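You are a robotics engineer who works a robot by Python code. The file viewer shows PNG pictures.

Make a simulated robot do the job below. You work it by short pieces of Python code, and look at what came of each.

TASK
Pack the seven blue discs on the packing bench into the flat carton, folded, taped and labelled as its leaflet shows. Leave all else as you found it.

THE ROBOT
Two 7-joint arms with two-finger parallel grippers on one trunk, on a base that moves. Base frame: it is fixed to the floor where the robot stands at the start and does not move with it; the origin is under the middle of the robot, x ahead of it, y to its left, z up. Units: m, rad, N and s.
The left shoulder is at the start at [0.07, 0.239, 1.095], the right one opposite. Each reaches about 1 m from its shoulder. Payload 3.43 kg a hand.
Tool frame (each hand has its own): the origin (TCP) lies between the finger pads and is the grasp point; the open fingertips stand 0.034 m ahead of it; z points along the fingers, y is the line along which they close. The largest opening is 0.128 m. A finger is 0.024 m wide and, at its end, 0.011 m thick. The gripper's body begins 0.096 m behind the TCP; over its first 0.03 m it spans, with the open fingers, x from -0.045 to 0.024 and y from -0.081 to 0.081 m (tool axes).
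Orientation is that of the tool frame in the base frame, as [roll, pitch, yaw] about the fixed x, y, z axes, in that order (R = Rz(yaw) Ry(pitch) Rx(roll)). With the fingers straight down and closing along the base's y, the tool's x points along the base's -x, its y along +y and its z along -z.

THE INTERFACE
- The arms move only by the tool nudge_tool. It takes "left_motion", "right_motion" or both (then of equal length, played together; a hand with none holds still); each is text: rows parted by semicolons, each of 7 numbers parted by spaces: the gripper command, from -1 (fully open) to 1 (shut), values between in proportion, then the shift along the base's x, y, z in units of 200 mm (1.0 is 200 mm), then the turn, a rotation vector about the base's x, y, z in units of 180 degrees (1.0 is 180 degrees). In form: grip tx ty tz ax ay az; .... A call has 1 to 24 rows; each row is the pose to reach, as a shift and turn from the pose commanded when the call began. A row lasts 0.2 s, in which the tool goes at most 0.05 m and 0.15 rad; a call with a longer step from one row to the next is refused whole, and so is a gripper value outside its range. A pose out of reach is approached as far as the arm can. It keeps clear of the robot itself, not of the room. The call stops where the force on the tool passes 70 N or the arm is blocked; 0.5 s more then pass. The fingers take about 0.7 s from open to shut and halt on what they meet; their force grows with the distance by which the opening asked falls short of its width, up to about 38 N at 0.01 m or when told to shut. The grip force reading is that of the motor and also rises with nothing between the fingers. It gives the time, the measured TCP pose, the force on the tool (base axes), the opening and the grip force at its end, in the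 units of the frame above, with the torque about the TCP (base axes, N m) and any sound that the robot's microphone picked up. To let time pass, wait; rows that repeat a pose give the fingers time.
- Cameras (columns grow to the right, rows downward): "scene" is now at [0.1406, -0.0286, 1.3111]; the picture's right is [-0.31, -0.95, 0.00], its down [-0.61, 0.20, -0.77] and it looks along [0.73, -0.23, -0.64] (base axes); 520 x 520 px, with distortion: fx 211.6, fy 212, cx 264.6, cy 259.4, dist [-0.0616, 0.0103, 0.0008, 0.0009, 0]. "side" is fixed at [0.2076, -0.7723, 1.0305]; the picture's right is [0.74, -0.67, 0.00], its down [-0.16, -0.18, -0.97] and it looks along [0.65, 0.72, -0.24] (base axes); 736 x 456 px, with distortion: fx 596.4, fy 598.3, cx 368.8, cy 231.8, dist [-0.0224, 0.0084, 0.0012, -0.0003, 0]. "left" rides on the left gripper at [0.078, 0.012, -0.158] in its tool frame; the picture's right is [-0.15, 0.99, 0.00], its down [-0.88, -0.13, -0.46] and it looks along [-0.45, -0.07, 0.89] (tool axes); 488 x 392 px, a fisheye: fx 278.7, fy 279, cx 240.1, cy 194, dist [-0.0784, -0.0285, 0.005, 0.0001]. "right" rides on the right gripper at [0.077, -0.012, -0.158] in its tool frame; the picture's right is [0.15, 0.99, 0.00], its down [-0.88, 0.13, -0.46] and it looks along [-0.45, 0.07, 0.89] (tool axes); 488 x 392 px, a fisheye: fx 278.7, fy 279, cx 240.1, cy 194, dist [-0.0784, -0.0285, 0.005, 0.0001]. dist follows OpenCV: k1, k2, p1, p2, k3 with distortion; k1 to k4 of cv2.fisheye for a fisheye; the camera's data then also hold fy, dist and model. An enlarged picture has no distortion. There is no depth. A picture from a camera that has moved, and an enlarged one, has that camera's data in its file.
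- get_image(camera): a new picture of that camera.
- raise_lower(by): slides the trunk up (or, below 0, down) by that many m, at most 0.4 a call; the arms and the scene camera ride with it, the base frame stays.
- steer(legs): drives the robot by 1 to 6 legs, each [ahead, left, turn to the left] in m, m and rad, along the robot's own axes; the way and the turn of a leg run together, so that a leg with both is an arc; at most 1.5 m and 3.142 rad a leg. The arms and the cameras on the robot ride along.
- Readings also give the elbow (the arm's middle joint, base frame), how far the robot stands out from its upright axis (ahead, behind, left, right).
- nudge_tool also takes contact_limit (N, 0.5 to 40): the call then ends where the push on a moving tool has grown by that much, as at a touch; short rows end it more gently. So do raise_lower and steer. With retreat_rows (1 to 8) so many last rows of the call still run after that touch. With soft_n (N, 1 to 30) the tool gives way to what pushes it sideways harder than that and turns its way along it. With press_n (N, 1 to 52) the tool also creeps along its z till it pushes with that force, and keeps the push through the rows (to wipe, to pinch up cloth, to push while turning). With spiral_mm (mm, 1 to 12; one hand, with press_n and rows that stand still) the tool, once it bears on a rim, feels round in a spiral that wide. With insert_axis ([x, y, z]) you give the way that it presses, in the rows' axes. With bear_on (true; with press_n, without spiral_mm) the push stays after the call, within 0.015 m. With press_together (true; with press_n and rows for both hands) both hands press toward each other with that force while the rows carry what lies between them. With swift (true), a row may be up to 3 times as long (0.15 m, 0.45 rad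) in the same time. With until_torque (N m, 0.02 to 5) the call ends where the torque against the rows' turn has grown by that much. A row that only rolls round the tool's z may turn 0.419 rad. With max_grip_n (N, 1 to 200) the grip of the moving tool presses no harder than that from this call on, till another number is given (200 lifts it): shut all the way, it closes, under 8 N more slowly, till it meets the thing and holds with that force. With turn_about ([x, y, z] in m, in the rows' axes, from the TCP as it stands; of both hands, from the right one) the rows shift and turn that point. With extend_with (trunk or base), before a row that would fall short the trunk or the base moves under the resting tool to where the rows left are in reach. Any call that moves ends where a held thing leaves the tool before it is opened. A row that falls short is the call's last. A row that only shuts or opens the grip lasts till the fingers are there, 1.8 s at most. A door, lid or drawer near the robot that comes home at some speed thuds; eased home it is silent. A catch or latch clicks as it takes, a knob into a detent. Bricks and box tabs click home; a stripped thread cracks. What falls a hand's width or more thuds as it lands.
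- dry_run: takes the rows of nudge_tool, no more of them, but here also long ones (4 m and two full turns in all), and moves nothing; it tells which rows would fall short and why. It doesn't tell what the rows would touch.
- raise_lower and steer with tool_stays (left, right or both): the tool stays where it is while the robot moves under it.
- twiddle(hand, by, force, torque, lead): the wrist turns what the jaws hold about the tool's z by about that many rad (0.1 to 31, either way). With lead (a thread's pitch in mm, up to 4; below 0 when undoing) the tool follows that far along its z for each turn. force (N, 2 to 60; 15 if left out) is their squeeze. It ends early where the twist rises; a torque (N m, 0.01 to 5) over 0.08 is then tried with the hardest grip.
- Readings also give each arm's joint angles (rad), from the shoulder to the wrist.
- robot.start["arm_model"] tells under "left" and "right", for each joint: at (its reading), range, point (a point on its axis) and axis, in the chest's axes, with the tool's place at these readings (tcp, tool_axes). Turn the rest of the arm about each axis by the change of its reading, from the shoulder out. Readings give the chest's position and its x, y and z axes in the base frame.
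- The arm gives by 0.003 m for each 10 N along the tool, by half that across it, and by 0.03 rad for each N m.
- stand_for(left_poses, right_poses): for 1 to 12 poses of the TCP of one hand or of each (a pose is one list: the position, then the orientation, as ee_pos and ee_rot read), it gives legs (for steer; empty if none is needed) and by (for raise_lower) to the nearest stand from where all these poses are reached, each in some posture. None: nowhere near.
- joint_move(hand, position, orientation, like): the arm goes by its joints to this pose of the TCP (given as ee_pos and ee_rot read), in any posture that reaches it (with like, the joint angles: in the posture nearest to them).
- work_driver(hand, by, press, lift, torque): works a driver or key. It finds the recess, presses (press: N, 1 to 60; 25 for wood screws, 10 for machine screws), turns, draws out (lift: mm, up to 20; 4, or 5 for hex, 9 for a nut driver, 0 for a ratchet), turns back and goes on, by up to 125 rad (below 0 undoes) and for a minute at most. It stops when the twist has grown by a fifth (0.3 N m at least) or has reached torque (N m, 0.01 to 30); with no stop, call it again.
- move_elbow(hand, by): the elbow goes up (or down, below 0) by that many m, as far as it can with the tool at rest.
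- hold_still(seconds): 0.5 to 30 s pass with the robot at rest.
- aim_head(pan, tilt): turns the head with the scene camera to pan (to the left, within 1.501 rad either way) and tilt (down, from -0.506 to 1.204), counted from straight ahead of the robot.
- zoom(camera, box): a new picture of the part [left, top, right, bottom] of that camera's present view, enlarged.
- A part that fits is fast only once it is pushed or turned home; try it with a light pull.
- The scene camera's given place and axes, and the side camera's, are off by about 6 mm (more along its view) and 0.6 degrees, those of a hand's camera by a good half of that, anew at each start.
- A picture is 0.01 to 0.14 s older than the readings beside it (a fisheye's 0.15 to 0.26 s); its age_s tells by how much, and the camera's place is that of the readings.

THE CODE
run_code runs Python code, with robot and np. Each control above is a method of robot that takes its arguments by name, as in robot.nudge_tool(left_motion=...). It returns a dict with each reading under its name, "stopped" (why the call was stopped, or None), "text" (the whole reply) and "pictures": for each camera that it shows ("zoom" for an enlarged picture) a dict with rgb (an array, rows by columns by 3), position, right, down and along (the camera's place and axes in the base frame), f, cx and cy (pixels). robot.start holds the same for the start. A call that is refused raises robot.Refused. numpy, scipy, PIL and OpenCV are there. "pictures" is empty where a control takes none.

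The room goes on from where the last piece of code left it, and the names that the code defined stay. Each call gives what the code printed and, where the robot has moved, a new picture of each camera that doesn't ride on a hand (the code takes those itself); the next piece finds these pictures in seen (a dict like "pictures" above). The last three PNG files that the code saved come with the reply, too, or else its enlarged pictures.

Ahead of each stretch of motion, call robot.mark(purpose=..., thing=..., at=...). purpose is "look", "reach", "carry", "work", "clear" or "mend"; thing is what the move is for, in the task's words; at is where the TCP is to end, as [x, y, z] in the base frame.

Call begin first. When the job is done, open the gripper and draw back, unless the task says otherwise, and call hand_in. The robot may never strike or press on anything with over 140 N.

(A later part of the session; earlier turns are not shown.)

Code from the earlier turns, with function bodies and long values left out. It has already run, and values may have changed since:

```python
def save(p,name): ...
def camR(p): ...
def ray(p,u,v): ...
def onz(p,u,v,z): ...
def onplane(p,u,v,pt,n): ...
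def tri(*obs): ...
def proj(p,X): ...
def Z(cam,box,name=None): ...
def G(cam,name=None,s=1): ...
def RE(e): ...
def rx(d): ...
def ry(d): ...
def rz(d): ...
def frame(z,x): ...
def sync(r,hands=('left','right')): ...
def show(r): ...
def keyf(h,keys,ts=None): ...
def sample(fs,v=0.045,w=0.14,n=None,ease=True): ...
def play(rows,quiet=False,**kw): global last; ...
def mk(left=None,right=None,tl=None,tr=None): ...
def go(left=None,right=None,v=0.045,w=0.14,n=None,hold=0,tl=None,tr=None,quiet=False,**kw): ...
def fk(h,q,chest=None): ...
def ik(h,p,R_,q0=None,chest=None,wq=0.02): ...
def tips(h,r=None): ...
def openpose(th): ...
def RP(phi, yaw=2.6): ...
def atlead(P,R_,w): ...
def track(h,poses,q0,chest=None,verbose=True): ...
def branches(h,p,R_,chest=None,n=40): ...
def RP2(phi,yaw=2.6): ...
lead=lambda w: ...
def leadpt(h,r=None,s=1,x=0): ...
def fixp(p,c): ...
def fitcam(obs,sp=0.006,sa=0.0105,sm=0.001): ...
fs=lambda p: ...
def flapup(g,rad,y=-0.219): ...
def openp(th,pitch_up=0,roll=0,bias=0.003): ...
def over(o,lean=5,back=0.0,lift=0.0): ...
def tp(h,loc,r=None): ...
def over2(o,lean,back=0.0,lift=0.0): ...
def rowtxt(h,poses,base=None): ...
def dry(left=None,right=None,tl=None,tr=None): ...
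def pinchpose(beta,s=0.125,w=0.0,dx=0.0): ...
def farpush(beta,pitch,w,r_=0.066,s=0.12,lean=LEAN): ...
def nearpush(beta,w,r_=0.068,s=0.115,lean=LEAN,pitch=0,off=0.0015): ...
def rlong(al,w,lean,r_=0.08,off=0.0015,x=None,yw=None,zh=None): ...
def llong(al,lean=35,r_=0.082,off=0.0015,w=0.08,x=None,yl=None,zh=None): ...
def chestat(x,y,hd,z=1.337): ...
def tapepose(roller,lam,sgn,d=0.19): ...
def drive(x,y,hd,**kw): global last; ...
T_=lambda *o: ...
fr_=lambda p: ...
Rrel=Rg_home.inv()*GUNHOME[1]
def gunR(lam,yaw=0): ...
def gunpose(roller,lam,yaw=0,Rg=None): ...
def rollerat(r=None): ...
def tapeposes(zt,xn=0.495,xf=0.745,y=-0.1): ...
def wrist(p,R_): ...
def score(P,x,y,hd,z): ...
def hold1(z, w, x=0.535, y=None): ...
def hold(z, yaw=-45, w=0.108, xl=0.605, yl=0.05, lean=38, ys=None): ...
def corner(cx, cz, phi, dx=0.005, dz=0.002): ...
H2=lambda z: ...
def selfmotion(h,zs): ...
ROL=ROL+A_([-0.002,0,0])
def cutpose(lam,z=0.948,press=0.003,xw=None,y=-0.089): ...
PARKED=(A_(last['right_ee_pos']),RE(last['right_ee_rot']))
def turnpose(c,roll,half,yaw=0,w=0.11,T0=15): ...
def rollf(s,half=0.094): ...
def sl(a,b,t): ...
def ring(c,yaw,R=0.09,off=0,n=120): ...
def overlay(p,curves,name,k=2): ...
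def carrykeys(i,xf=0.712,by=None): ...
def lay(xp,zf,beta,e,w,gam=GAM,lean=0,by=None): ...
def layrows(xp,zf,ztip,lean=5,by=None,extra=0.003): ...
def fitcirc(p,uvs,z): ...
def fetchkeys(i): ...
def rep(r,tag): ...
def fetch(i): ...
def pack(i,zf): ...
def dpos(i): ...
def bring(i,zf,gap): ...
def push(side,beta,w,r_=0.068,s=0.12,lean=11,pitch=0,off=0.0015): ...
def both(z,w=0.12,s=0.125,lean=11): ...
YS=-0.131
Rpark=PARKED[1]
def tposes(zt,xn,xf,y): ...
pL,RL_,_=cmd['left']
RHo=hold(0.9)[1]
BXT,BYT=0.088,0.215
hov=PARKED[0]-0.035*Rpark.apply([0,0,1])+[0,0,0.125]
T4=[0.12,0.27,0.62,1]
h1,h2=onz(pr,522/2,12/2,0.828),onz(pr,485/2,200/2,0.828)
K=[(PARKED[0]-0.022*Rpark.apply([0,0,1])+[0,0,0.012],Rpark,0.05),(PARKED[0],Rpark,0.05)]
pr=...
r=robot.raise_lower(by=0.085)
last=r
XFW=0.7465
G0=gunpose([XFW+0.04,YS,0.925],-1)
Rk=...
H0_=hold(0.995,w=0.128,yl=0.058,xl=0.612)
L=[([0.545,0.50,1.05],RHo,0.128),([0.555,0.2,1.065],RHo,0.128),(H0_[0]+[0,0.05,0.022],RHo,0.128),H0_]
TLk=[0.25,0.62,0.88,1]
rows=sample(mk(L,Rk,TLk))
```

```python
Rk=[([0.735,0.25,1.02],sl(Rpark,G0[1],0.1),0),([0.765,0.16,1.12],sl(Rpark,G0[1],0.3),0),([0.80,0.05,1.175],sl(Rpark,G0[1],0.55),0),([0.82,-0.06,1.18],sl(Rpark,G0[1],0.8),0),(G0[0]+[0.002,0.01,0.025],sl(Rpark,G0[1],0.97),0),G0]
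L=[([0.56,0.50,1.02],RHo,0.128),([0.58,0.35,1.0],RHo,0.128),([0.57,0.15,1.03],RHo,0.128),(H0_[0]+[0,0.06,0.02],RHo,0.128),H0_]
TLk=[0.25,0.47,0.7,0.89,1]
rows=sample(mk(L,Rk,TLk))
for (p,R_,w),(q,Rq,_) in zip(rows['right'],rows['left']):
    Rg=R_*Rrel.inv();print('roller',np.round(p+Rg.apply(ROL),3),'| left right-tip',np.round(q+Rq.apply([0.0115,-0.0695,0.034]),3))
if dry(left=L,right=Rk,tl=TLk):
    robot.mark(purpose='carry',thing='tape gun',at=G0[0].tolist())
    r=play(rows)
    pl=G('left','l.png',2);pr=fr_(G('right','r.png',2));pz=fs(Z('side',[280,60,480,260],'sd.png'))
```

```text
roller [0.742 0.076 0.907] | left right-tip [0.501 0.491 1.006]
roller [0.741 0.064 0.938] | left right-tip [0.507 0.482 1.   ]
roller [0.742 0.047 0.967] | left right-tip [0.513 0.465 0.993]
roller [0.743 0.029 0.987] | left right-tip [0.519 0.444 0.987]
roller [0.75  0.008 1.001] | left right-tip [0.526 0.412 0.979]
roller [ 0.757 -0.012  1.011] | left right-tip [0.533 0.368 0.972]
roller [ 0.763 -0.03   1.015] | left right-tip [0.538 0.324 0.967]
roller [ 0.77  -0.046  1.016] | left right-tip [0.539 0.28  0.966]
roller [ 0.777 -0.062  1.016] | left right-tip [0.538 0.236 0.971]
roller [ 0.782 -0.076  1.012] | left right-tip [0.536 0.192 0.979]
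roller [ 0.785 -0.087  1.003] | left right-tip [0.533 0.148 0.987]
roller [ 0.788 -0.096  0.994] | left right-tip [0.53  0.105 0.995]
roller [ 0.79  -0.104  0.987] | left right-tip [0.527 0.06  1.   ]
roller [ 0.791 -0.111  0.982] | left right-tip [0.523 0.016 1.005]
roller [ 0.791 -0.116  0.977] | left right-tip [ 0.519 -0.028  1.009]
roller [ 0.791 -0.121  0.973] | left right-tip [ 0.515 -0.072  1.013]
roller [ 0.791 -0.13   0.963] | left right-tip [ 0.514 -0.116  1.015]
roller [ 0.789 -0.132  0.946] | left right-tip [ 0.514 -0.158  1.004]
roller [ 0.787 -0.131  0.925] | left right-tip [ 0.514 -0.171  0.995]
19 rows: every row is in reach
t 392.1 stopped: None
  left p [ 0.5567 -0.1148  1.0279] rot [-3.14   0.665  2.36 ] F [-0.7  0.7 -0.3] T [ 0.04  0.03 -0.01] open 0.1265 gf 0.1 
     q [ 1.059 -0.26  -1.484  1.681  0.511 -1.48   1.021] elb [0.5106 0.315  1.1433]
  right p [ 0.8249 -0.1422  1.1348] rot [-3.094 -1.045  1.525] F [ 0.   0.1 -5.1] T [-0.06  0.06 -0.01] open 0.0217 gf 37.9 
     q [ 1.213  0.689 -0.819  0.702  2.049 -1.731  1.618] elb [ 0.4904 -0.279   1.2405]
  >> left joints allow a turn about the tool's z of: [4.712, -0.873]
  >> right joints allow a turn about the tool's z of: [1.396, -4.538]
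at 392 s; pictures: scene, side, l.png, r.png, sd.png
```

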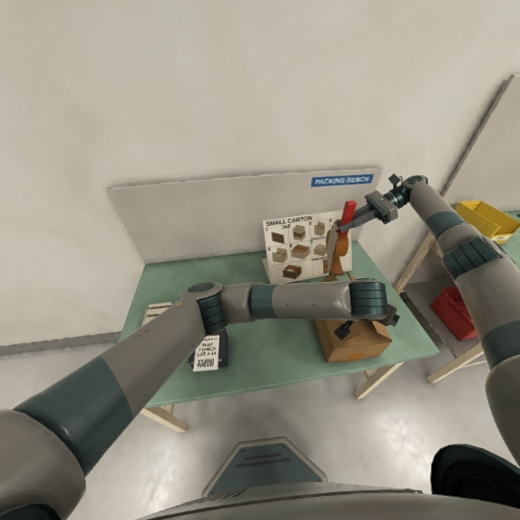

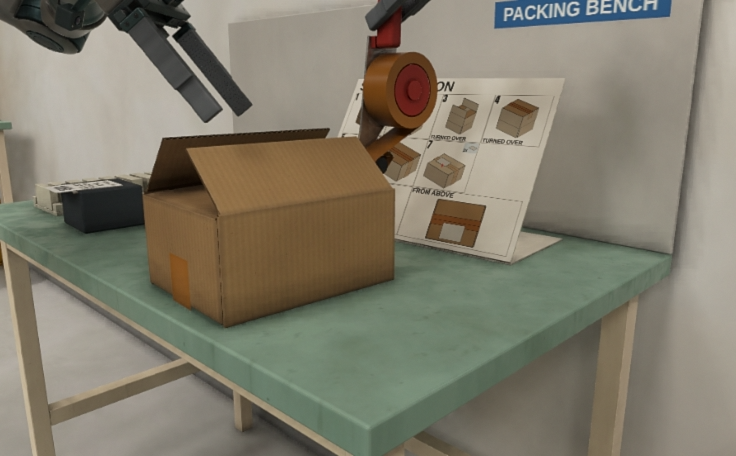

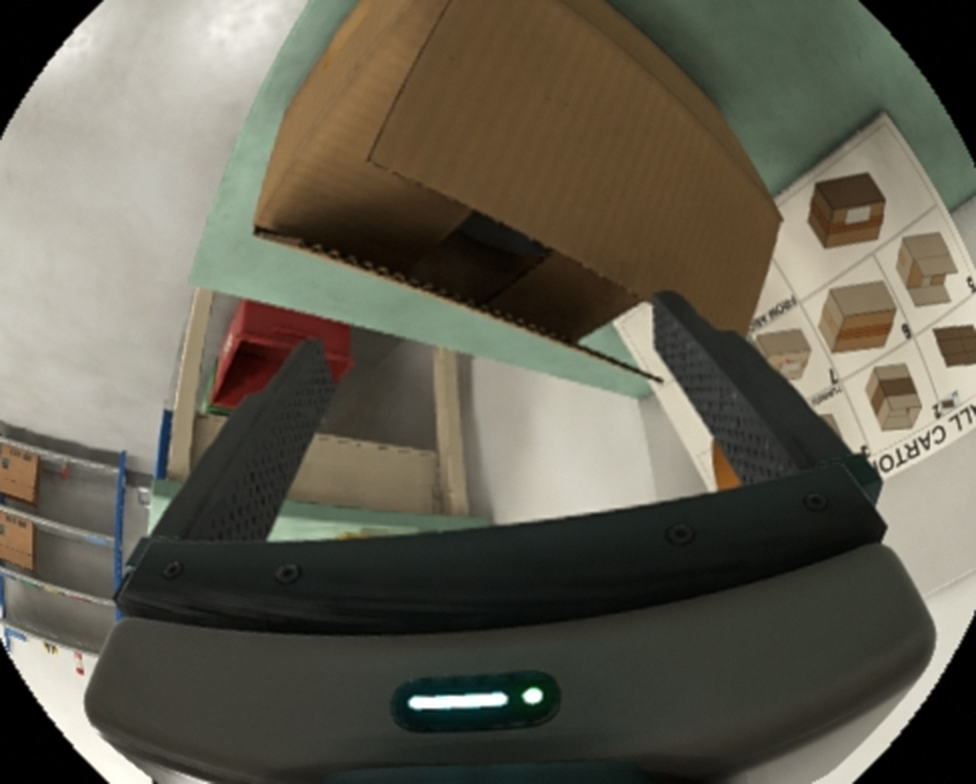

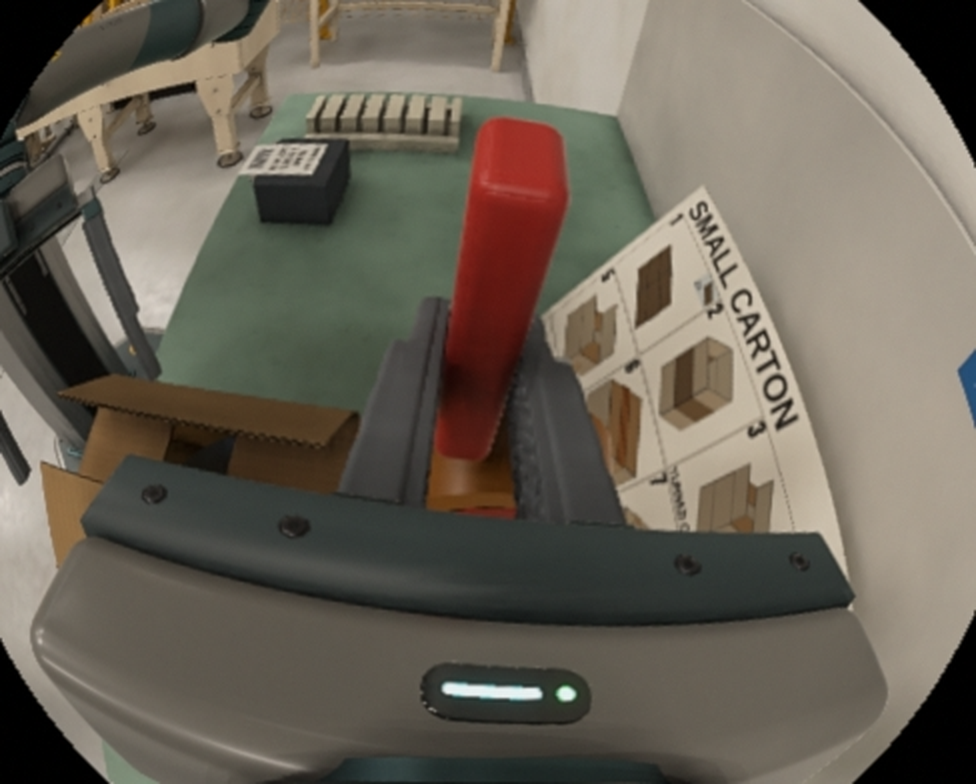

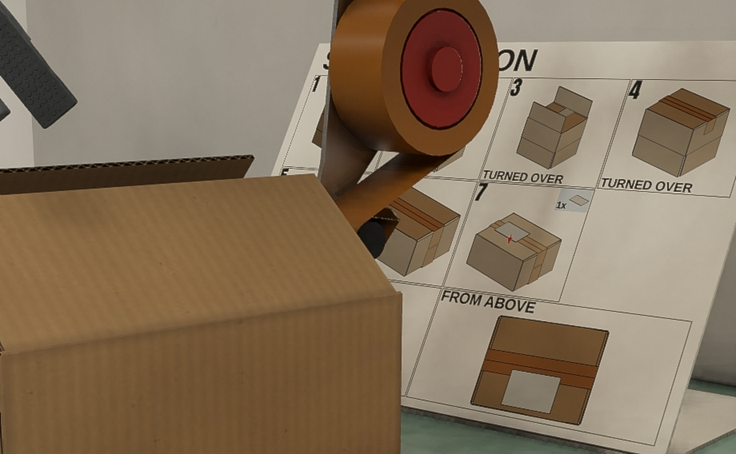

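```python
c,Rg=rollerat();print(c,proj(pz,[c+[0,-0.025,0],c+[0,-0.027,0]]),onplane(pz,372,237,c+[0,-0.026,0],[0,1,0]))
K=[hold(0.962,w=0.128,yl=0.058,xl=0.612),hold(0.935,w=0.112,yl=0.053,xl=0.607),hold(0.912,w=0.097,yl=0.047,xl=0.602),hold(0.901,w=0.094,yl=0.046,xl=0.601)]
if dry(left=K):
    robot.mark(purpose='work',thing='long top flaps',at=K[-1][0].tolist())
    r=go(left=K,v=0.016,hold=1)
    pl=G('left','l.png',2);ps=Z('scene',[300,195,410,370],'s.png');pz=fs(Z('side',[120,60,480,340],'sd.png'))
```

```text
[ 0.7865 -0.1337  0.924 ] [[368.501  238.3101]
 [370.7089 238.6248]] [ 0.7885 -0.1597  0.9248]
4 rows: every row is in reach
t 394.3 stopped: None
  left p [ 0.5553 -0.1129  0.9397] rot [-3.135  0.675  2.357] F [ 1.  -1.6  9.3] T [-0.04 -0.15  0.01] open 0.0945 gf 1.0 
     q [ 0.958 -0.227 -1.595  1.583  0.401 -1.314  1.035] elb [0.49   0.3262 1.1061]
  right p [ 0.8247 -0.1422  1.1343] rot [-3.093 -1.045  1.524] F [ 0.2  0.6 -3.4] T [-0.04  0.08 -0.01] open 0.0217 gf 38.1 
     q [ 1.215  0.686 -0.819  0.695  2.047 -1.733  1.614] elb [ 0.4911 -0.2743  1.241 ]
  >> left joints allow a turn about the tool's z of: [4.712, -0.873]
at 394 s; pictures: scene, side, l.png, s.png, sd.png
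```

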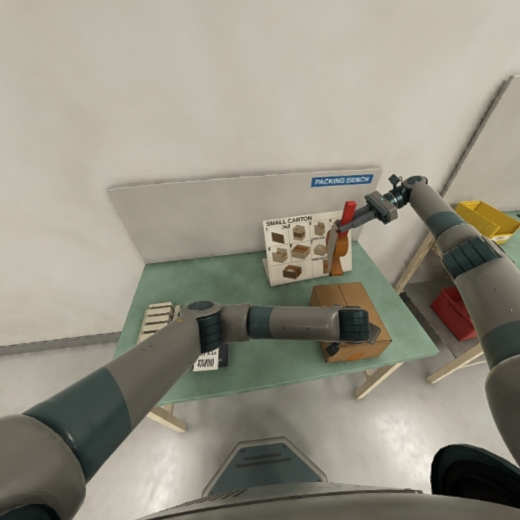

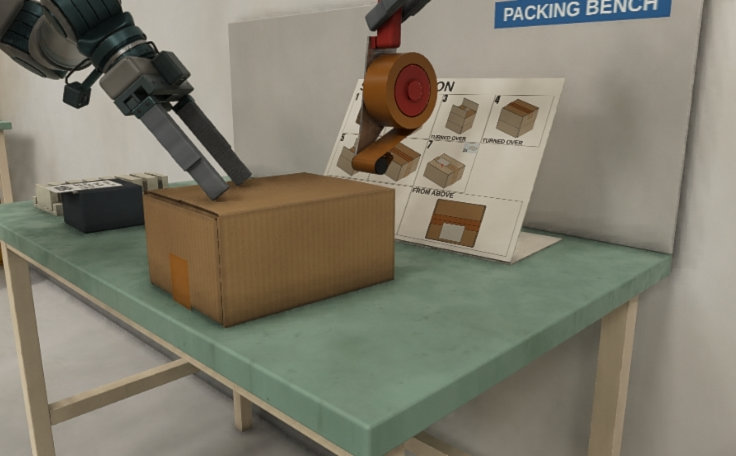

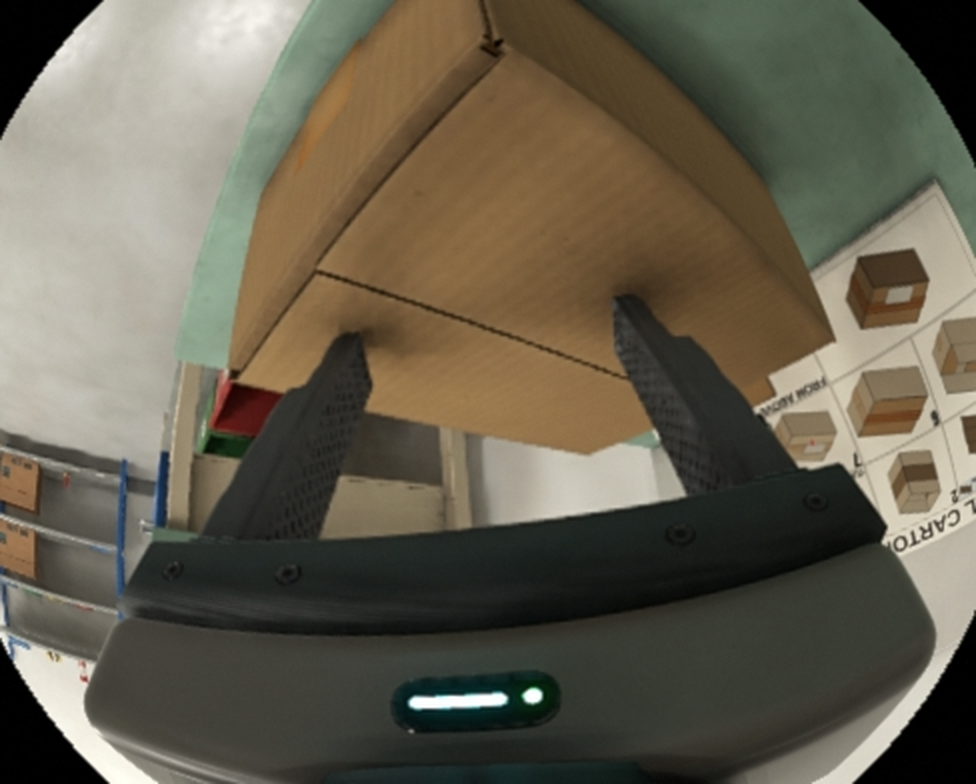

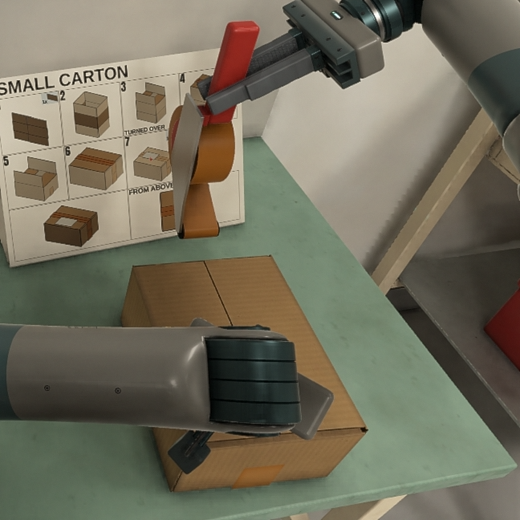

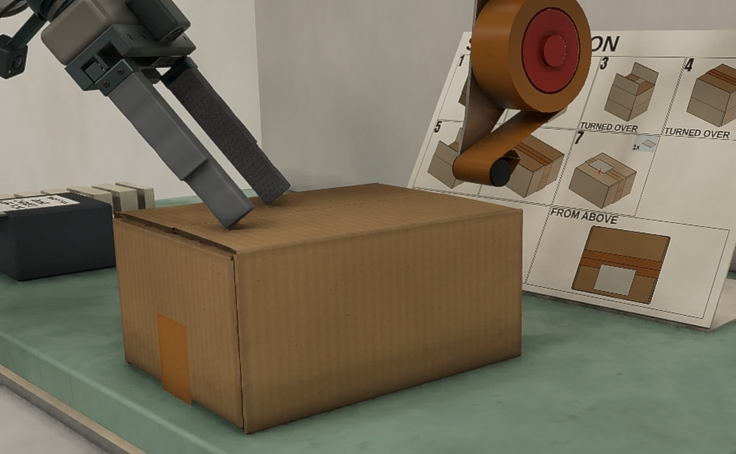

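```python
pq=Z('scene',[322,255,362,295],'s2.png')
c,Rg=rollerat();print(c,Rg.as_matrix().round(3))
print('seam far',onz(ps,205,261,0.905),'seam mid',onz(ps,231,324,0.905),'corners',onz(ps,133,266,0.905),onz(ps,271,256,0.905),onz(ps,365,429,0.905))
print('tape',onz(ps,184,232,c[2]),onz(ps,219,229,c[2]))
print('left cam seam',onz(pl,317/2,271/2,0.905),onz(pl,628/2,379/2,0.905))
print(proj(pq,[c+[0,0.024,0],c+[0,-0.024,0]]))
```

```text
[ 0.7862 -0.1337  0.9235] [[-0.025  1.    -0.006]
 [-0.002 -0.006 -1.   ]
 [-1.    -0.025  0.002]]
seam far [ 0.7458 -0.1395  0.905 ] seam mid [ 0.642  -0.1361  0.905 ] corners [ 0.7466 -0.0377  0.905 ] [ 0.7457 -0.2346  0.905 ] [ 0.4957 -0.2307  0.905 ]
tape [ 0.7856 -0.1187  0.9235] [ 0.7864 -0.1701  0.9235]
left cam seam [ 0.5024 -0.127   0.905 ] [ 0.6647 -0.1301  0.905 ]
[[ 89.4152 243.9211]
 [235.3557 233.3211]]
at 394 s; pictures: s2.png
```

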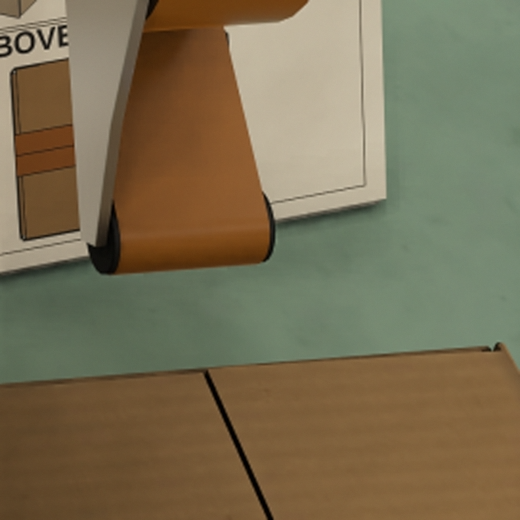

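```python
YT=-0.131
K=[gunpose([XFW+0.03,YT,0.875],-3),gunpose([XFW+0.019,YT,0.85],-3)]
Lh=[hold(0.8998,w=0.094,yl=0.046,xl=0.601)]
assert dry(right=K+[gunpose([XFW+0.005,YT,0.85],-3)])
robot.mark(purpose='work',thing='tape on the top seam',at=K[-1][0].tolist())
r=go(left=Lh,right=K,v=0.025,quiet=True);assert not r['stopped']
print(rollerat()[0],r['right_force'],r['left_force'])
r=go(right=[gunpose([XFW+0.0065,YT,0.85],-3)],v=0.004,hold=1)
print(rollerat()[0])
pz=fs(Z('side',[280,90,480,300],'sd.png'))
```

```text
4 rows: every row is in reach
[ 0.7638 -0.1306  0.8492] [0.4, 0.8, -4.1] [-0.1, 0.5, 9.2]
t 398.4 stopped: None
  left p [ 0.5564 -0.1138  0.938 ] rot [-3.139  0.668  2.355] F [-1.   1.4  9.3] T [ 0.02 -0.11  0.03] open 0.0944 gf 0.8 
     q [ 0.956 -0.23  -1.597  1.576  0.403 -1.316  1.031] elb [0.4897 0.3273 1.1051]
  right p [ 0.7986 -0.1397  1.0606] rot [-3.093 -1.049  1.524] F [ 4.   0.  -4.6] T [-0.06 -0.87 -0.06] open 0.0217 gf 38.4 
     q [ 1.061  0.728 -0.819  0.796  2.08  -1.639  1.557] elb [ 0.4599 -0.2878  1.2006]
  >> right joints allow a turn about the tool's z of: [1.396, -4.538]
  >> heard: rip
[ 0.7601 -0.1304  0.8499]
at 398 s; pictures: scene, side, sd.png
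```

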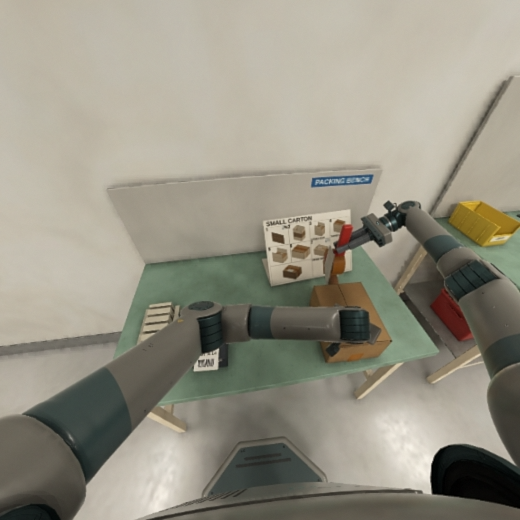

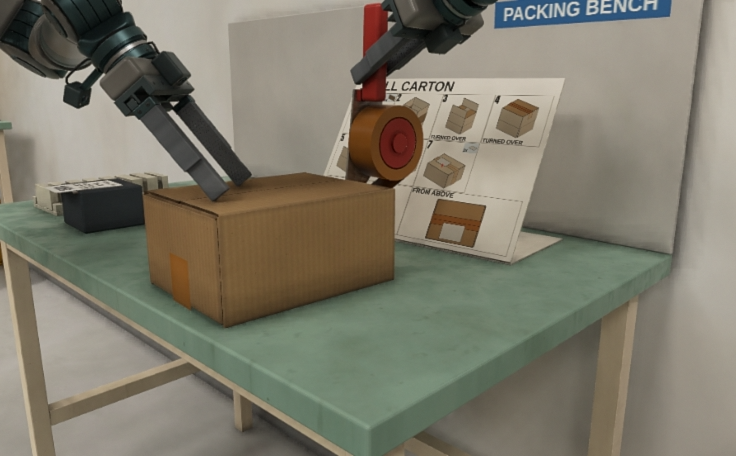

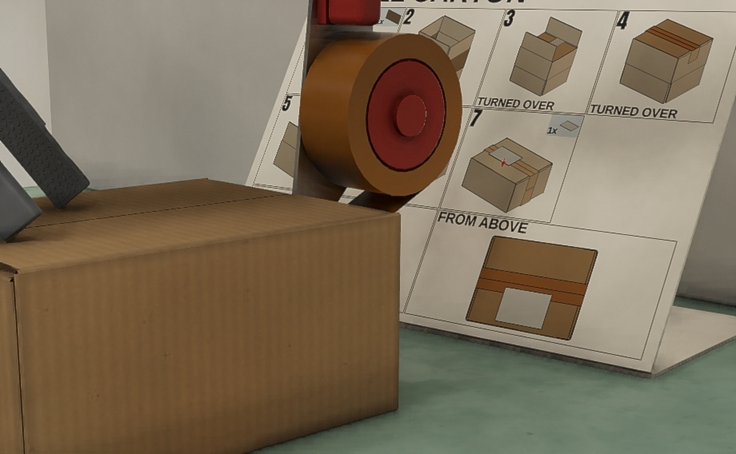

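```python
CX=0.748
rows=[gunpose([CX+0.004,YT,z],-3) for z in(0.856,0.868,0.882,0.896,0.903)]
for ph,lam in[(30,-1),(60,2),(90,5)]:
    x,z=corner(CX-0.001,0.905,ph,0.007,0.003);rows.append(gunpose([x,YT,z],lam))
rows+=[gunpose([x,YT,0.914],lam) for x,lam in[(0.735,6),(0.718,7),(0.70,8),(0.68,9),(0.662,10),(0.65,11)]]
t=robot.dry_run(right_motion=rowtxt('right',rows))['text'];print(t);assert 'every row' in t
robot.mark(purpose='work',thing='tape on the top seam',at=rows[-1][0].tolist())
r=play({'right':rows+[rows[-1]]});print(rollerat()[0])
pl=G('left','l.png',2);pz=fs(Z('side',[120,60,480,340],'sd.png'))
```

```text
every row is in reach
t 401.7 stopped: None
  left p [ 0.5563 -0.1137  0.9377] rot [-3.14   0.67   2.354] F [-0.2  0.8  7.6] T [ 0.05 -0.18  0.01] open 0.0943 gf 0.1 
     q [ 0.96  -0.23  -1.593  1.576  0.407 -1.316  1.03 ] elb [0.4906 0.3282 1.103 ]
  right p [ 0.6414 -0.1396  1.133 ] rot [ 2.774 -1.018  1.883] F [ 0.9 -0.7  3.3] T [-0.09 -0.12  0.01] open 0.0217 gf 38.8 
     q [ 0.677  1.208 -0.632  1.677  2.279 -1.253  1.667] elb [ 0.2825 -0.4154  1.2259]
  >> right joints allow a turn about the tool's z of: [1.396, -4.887]
  >> heard: rip, rip
[ 0.6485 -0.1307  0.9189]
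at 402 s; pictures: scene, side, l.png, sd.png
```

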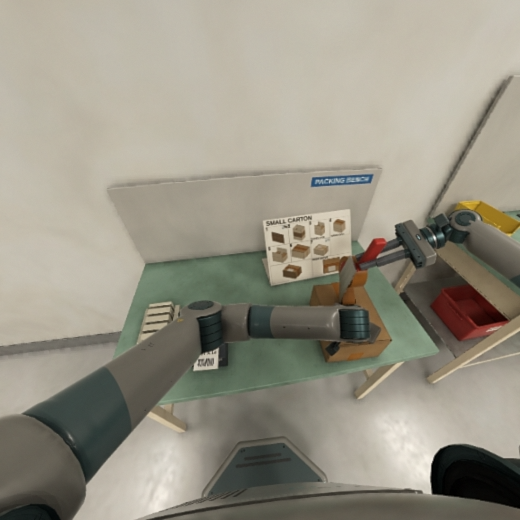

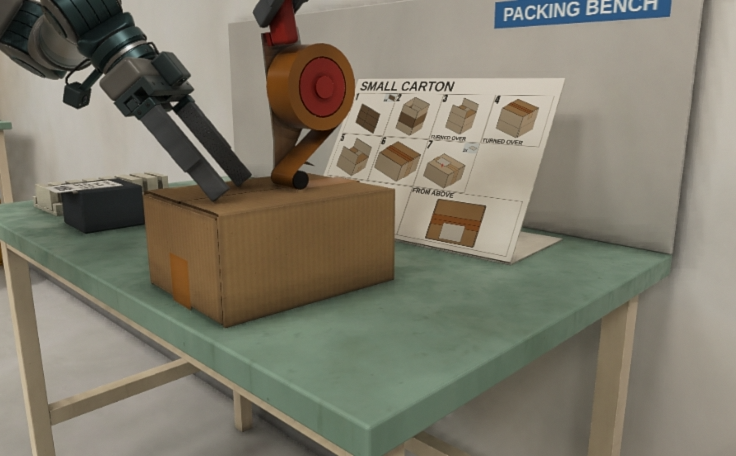

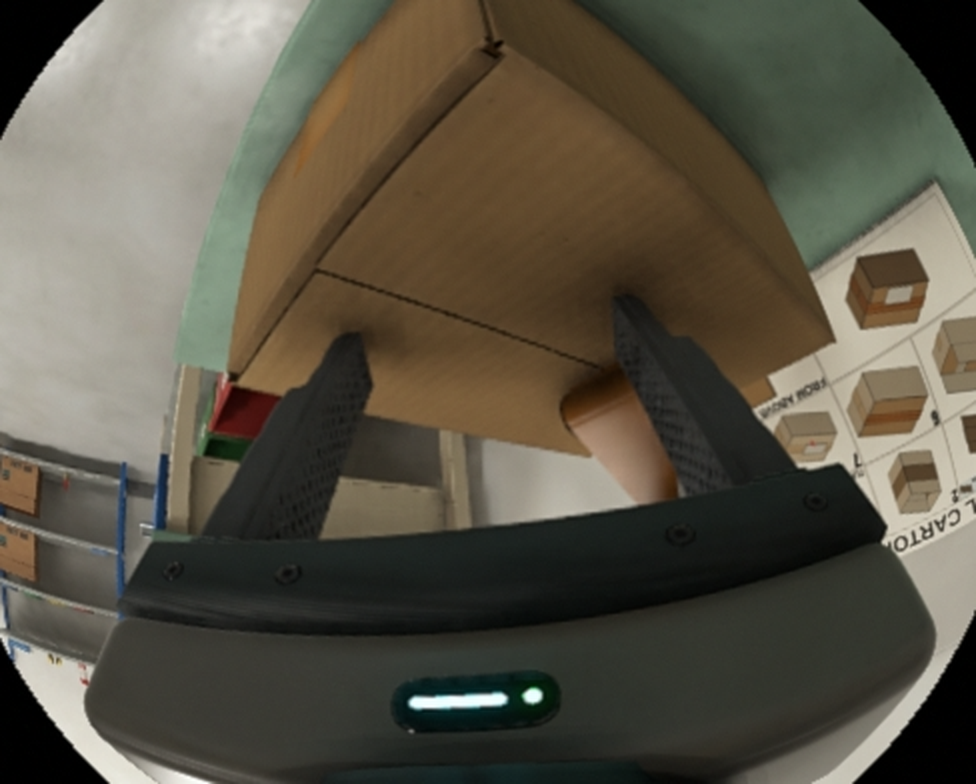

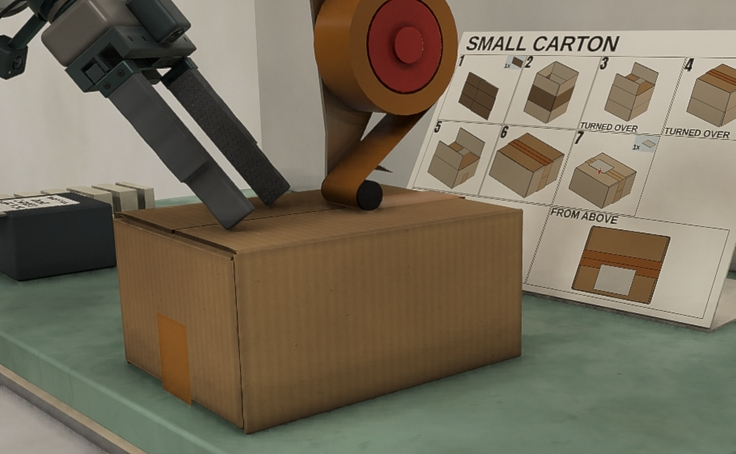

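```python
K=[hold(0.922,-48,0.092,xl=0.602,yl=0.05,lean=38),hold(0.93,-70,0.08,xl=0.612,yl=0.06,lean=40),hold(0.918,-90,0.07,xl=0.625,yl=0.062,lean=42),hold(0.8995,-90,0.07,xl=0.625,yl=0.062,lean=42)]
assert dry(left=K)
robot.mark(purpose='work',thing='carton',at=K[-1][0].tolist())
r=go(left=K,v=0.015,w=0.13)
assert not r['stopped']
rows=[gunpose([x,-0.1305,0.9135],lam) for x,lam in[(0.642,12),(0.626,15),(0.607,19),(0.588,23),(0.569,27),(0.55,31),(0.532,35),(0.516,39),(0.505,42)]]
nxt=[gunpose([x,-0.1305,z],lam) for x,z,lam in[(0.495,0.915,45),(0.485,0.913,48),(0.478,0.905,51),(0.476,0.89,54),(0.476,0.87,55),(0.476,0.855,55),(0.486,0.855,55),(0.484,0.855,48),(0.482,0.855,41),(0.48,0.855,34),(0.478,0.855,28)]]
print(robot.dry_run(right_motion=rowtxt('right',rows+nxt))['text'])
```

```text
8 rows: every row is in reach
t 404.1 stopped: None
  left p [ 0.5859 -0.0538  0.9375] rot [-3.141  0.741  1.573] F [-0.5  1.   9.8] T [-0.1   0.    0.19] open 0.0705 gf 0.0 
     q [ 1.168  0.031 -1.686  1.546  1.173 -0.7   -0.01 ] elb [0.5463 0.4358 1.1689]
  right p [ 0.6392 -0.1381  1.1321] rot [ 2.774 -1.018  1.883] F [ 0.8 -0.2  2.7] T [ 0.   -0.1   0.02] open 0.0217 gf 37.9 
     q [ 0.674  1.21  -0.63   1.677  2.281 -1.253  1.662] elb [ 0.282  -0.4146  1.2265]
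  >> left joints allow a turn about the tool's z of: [6.283, -3.491]
every row is in reach
at 404 s; pictures: scene, side
```

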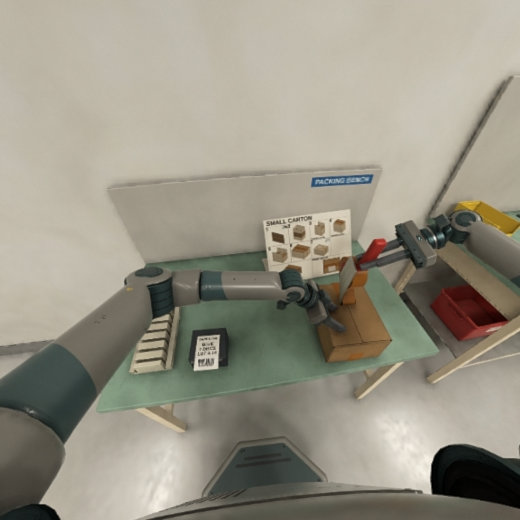

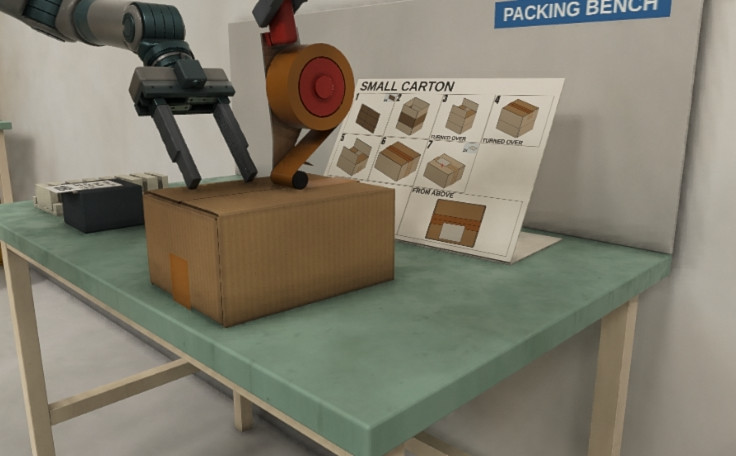

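```python
rows=[gunpose([x,-0.1305,z],lam) for x,z,lam in[(0.642,0.9135,12),(0.626,0.9135,15),(0.607,0.9135,19),(0.588,0.913,23),(0.569,0.913,27),(0.55,0.9125,31),(0.532,0.912,35),(0.516,0.912,39),(0.503,0.912,42)]]
robot.mark(purpose='work',thing='tape on the top seam',at=rows[-1][0].tolist())
r=play({'right':rows+[rows[-1]]});print(rollerat()[0])
pl=G('left','l.png',2);pz=fs(Z('side',[100,60,420,340],'sd.png'))
```

```text
t 406.9 stopped: None
  left p [ 0.5859 -0.0538  0.9374] rot [-3.141  0.743  1.574] F [-1.2  1.  10.5] T [-0.1  -0.03  0.11] open 0.0705 gf 0.0 
     q [ 1.169  0.031 -1.684  1.543  1.18  -0.7   -0.016] elb [0.5492 0.4407 1.168 ]
  right p [ 0.3838 -0.1357  1.0937] rot [ 2.06  -0.681  2.436] F [0.9 0.1 4.2] T [-0.06 -0.89 -0.04] open 0.0217 gf 38.2 
     q [ 1.178  1.93  -1.873  2.3    2.885 -0.668  0.272] elb [ 0.0395 -0.437   1.375 ]
  >> right joints allow a turn about the tool's z of: [2.618, -4.363]
  >> heard: rip, rip
[ 0.5046 -0.1279  0.9168]
at 407 s; pictures: scene, side, l.png, sd.png
```

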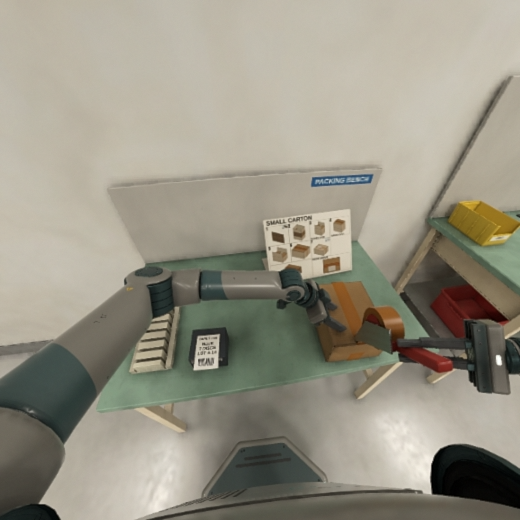

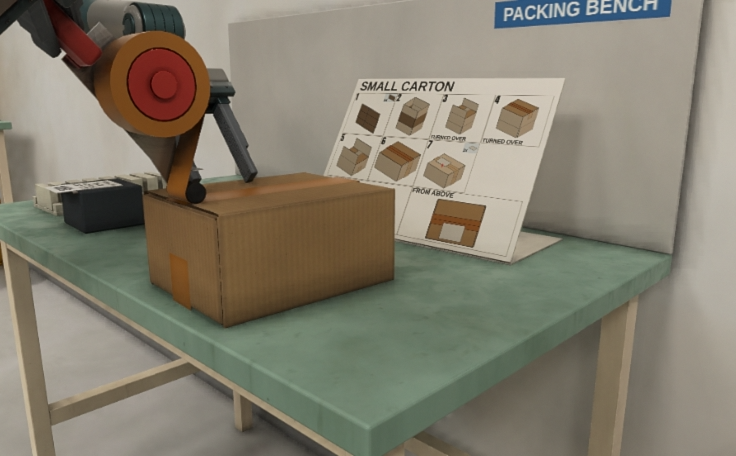

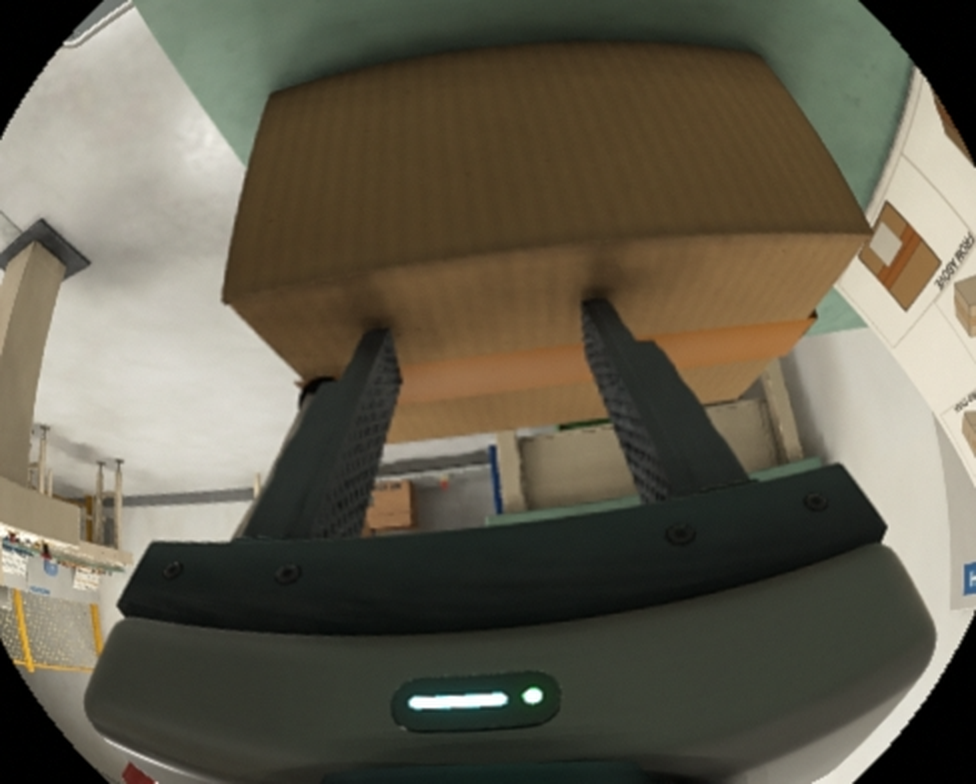

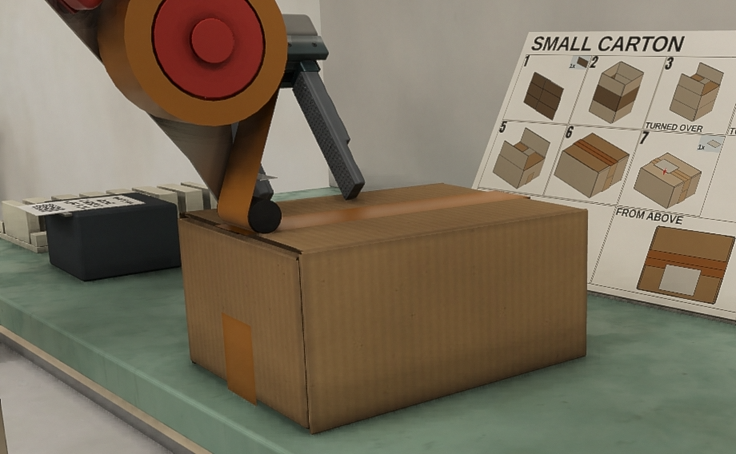

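```python
c,Rg=rollerat();print(c,onplane(pz,265,216,c+[0,-0.026,0],[0,1,0]))
print('near wall base',onz(pz,314,433,0.781),onz(pz,192,361,0.781))
YT=-0.132
down=[gunpose([x,YT,z],lam) for x,z,lam in[(0.494,0.914,44),(0.484,0.914,46),(0.477,0.907,49),(0.475,0.893,52),(0.475,0.875,54),(0.475,0.86,55),(0.476,0.854,55)]]
prs=[gunpose([x,YT,0.854],55) for x in(0.481,0.486)]
cut=[cutpose(l,z=0.854,press=0.004,xw=0.4935,y=YT) for l in(50,44,38,33,28)]
print(robot.dry_run(right_motion=rowtxt('right',down+prs+cut))['text'])
print([np.round(p+(R_*Rrel.inv()).apply(ROL),4) for p,R_,w in cut])
track('right',[(p,R_) for p,R_,w in down+prs+cut],last['right_joint angles'])
```

```text
[ 0.5046 -0.1279  0.9168] [ 0.5082 -0.1539  0.9145]
near wall base [ 0.4968 -0.2289  0.781 ] [ 0.4971 -0.0311  0.781 ]
every row is in reach
[array([ 0.4855, -0.132 ,  0.854 ]), array([ 0.4855, -0.132 ,  0.854 ]), array([ 0.4842, -0.132 ,  0.854 ]), array([ 0.4823, -0.132 ,  0.854 ]), array([ 0.4805, -0.132 ,  0.854 ])]
    [ 1.24  1.95 -1.94  2.29  2.86 -0.7   0.25] err 0.000 elb [ 0.03 -0.43  1.37]
    [ 1.27  1.99 -2.01  2.3   2.86 -0.71  0.18] err 0.000 elb [ 0.01 -0.43  1.37]
    [ 1.34  2.01 -2.13  2.29  2.86 -0.72  0.07] err 0.000 elb [-0.   -0.42  1.36]
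    [ 1.43  2.02 -2.28  2.26  2.86 -0.73 -0.05] err 0.000 elb [-0.01 -0.42  1.34]
    [ 1.53  2.02 -2.41  2.21  2.86 -0.74 -0.13] err 0.000 elb [-0.01 -0.42  1.32]
    [ 1.6   2.02 -2.51  2.18  2.86 -0.74 -0.18] err 0.000 elb [-0.01 -0.42  1.31]
    [ 1.63  2.01 -2.54  2.16  2.86 -0.74 -0.19] err 0.000 elb [-0.01 -0.42  1.3 ]
    [ 1.64  2.   -2.54  2.16  2.86 -0.74 -0.18] err 0.000 elb [-0.01 -0.42  1.3 ]
    [ 1.65  2.   -2.55  2.16  2.86 -0.73 -0.17] err 0.000 elb [-0.   -0.42  1.3 ]
    [ 1.57  1.96 -2.43  2.19  2.85 -0.7  -0.03] err 0.000 elb [ 0.01 -0.43  1.31]
    [ 1.48  1.91 -2.29  2.21  2.82 -0.68  0.16] err 0.000 elb [ 0.03 -0.44  1.33]
    [ 1.42  1.87 -2.16  2.21  2.77 -0.69  0.37] err 0.000 elb [ 0.05 -0.44  1.34]
    [ 1.38  1.83 -2.06  2.2   2.72 -0.7   0.55] err 0.000 elb [ 0.07 -0.45  1.34]
    [ 1.35  1.8  -1.99  2.18  2.68 -0.73  0.72] err 0.000 elb [ 0.09 -0.45  1.34]
at 407 s; pictures: scene, side
```

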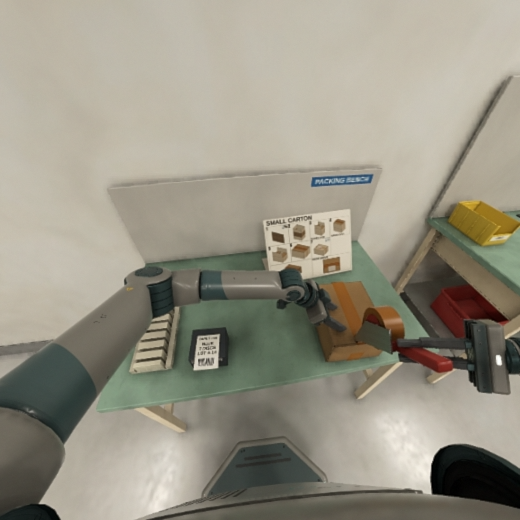

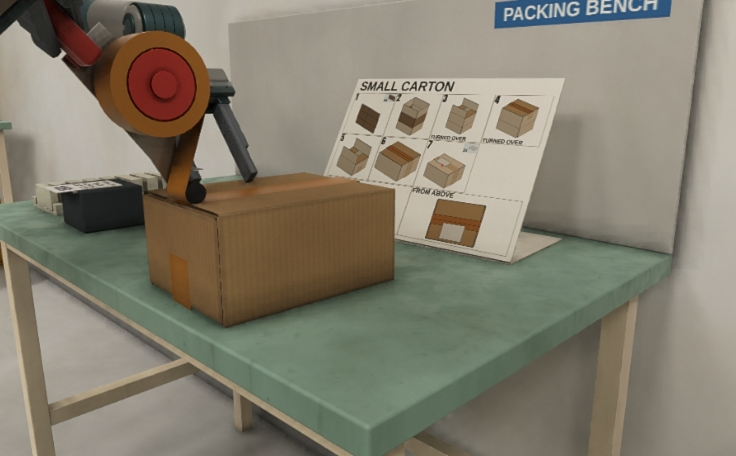

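```python
robot.mark(purpose='work',thing='tape on the near wall',at=prs[-1][0].tolist())
r=play({'right':down+prs+[prs[-1]]});print(rollerat()[0])
pz=fs(Z('side',[80,100,320,340],'sd.png'))
```

```text
t 409.1 stopped: None
  left p [ 0.586  -0.0538  0.9374] rot [3.141 0.742 1.572] F [-0.5  0.4  9.4] T [-0.09  0.02  0.05] open 0.0705 gf 0.0 
     q [ 1.168  0.031 -1.684  1.539  1.182 -0.698 -0.021] elb [0.5496 0.4387 1.1698]
  right p [ 0.3281 -0.1395  1.0032] rot [ 1.921 -0.546  2.519] F [-3.6  0.2 -1.6] T [0.01 0.78 0.  ] open 0.0217 gf 37.9 
     q [ 1.972  2.283 -2.557  2.169  2.402 -0.937  0.335] elb [-0.0764 -0.3587  1.2119]
  >> right joints allow a turn about the tool's z of: [2.618, -3.491]
  >> heard: snap, rip
[ 0.4781 -0.1302  0.8502]
at 409 s; pictures: scene, side, sd.png
```

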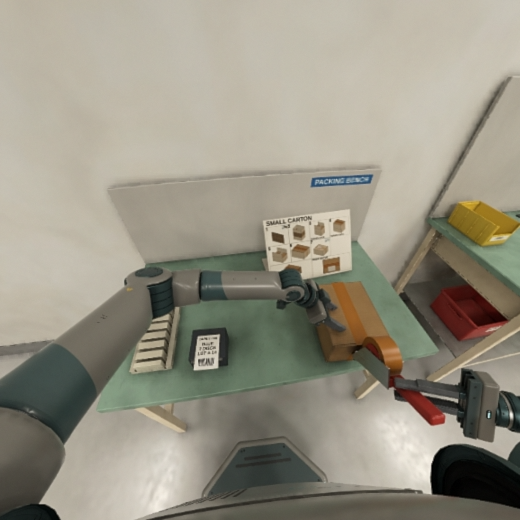

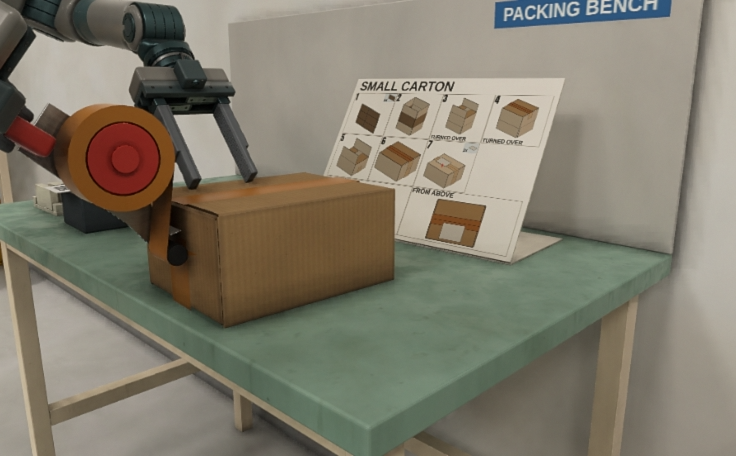

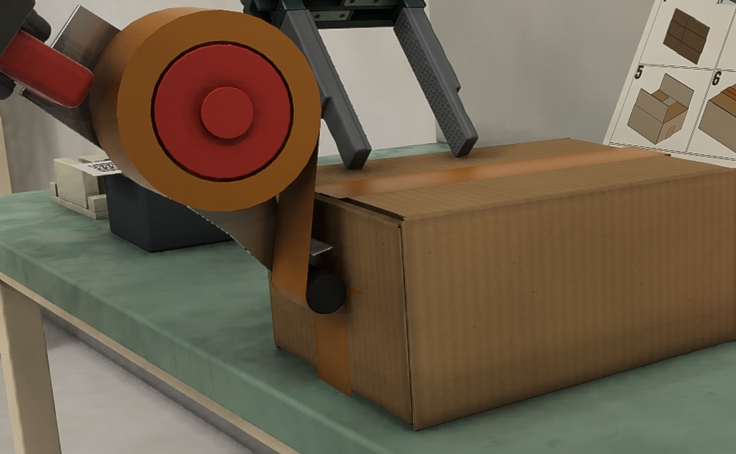

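```python
pz=fs(Z('side',[150,185,225,275],'sd.png'));ps=Z('scene',[325,320,395,390],'s.png');pl=G('left','l.png',2)
```

```text
at 409 s; pictures: sd.png, s.png, l.png
```

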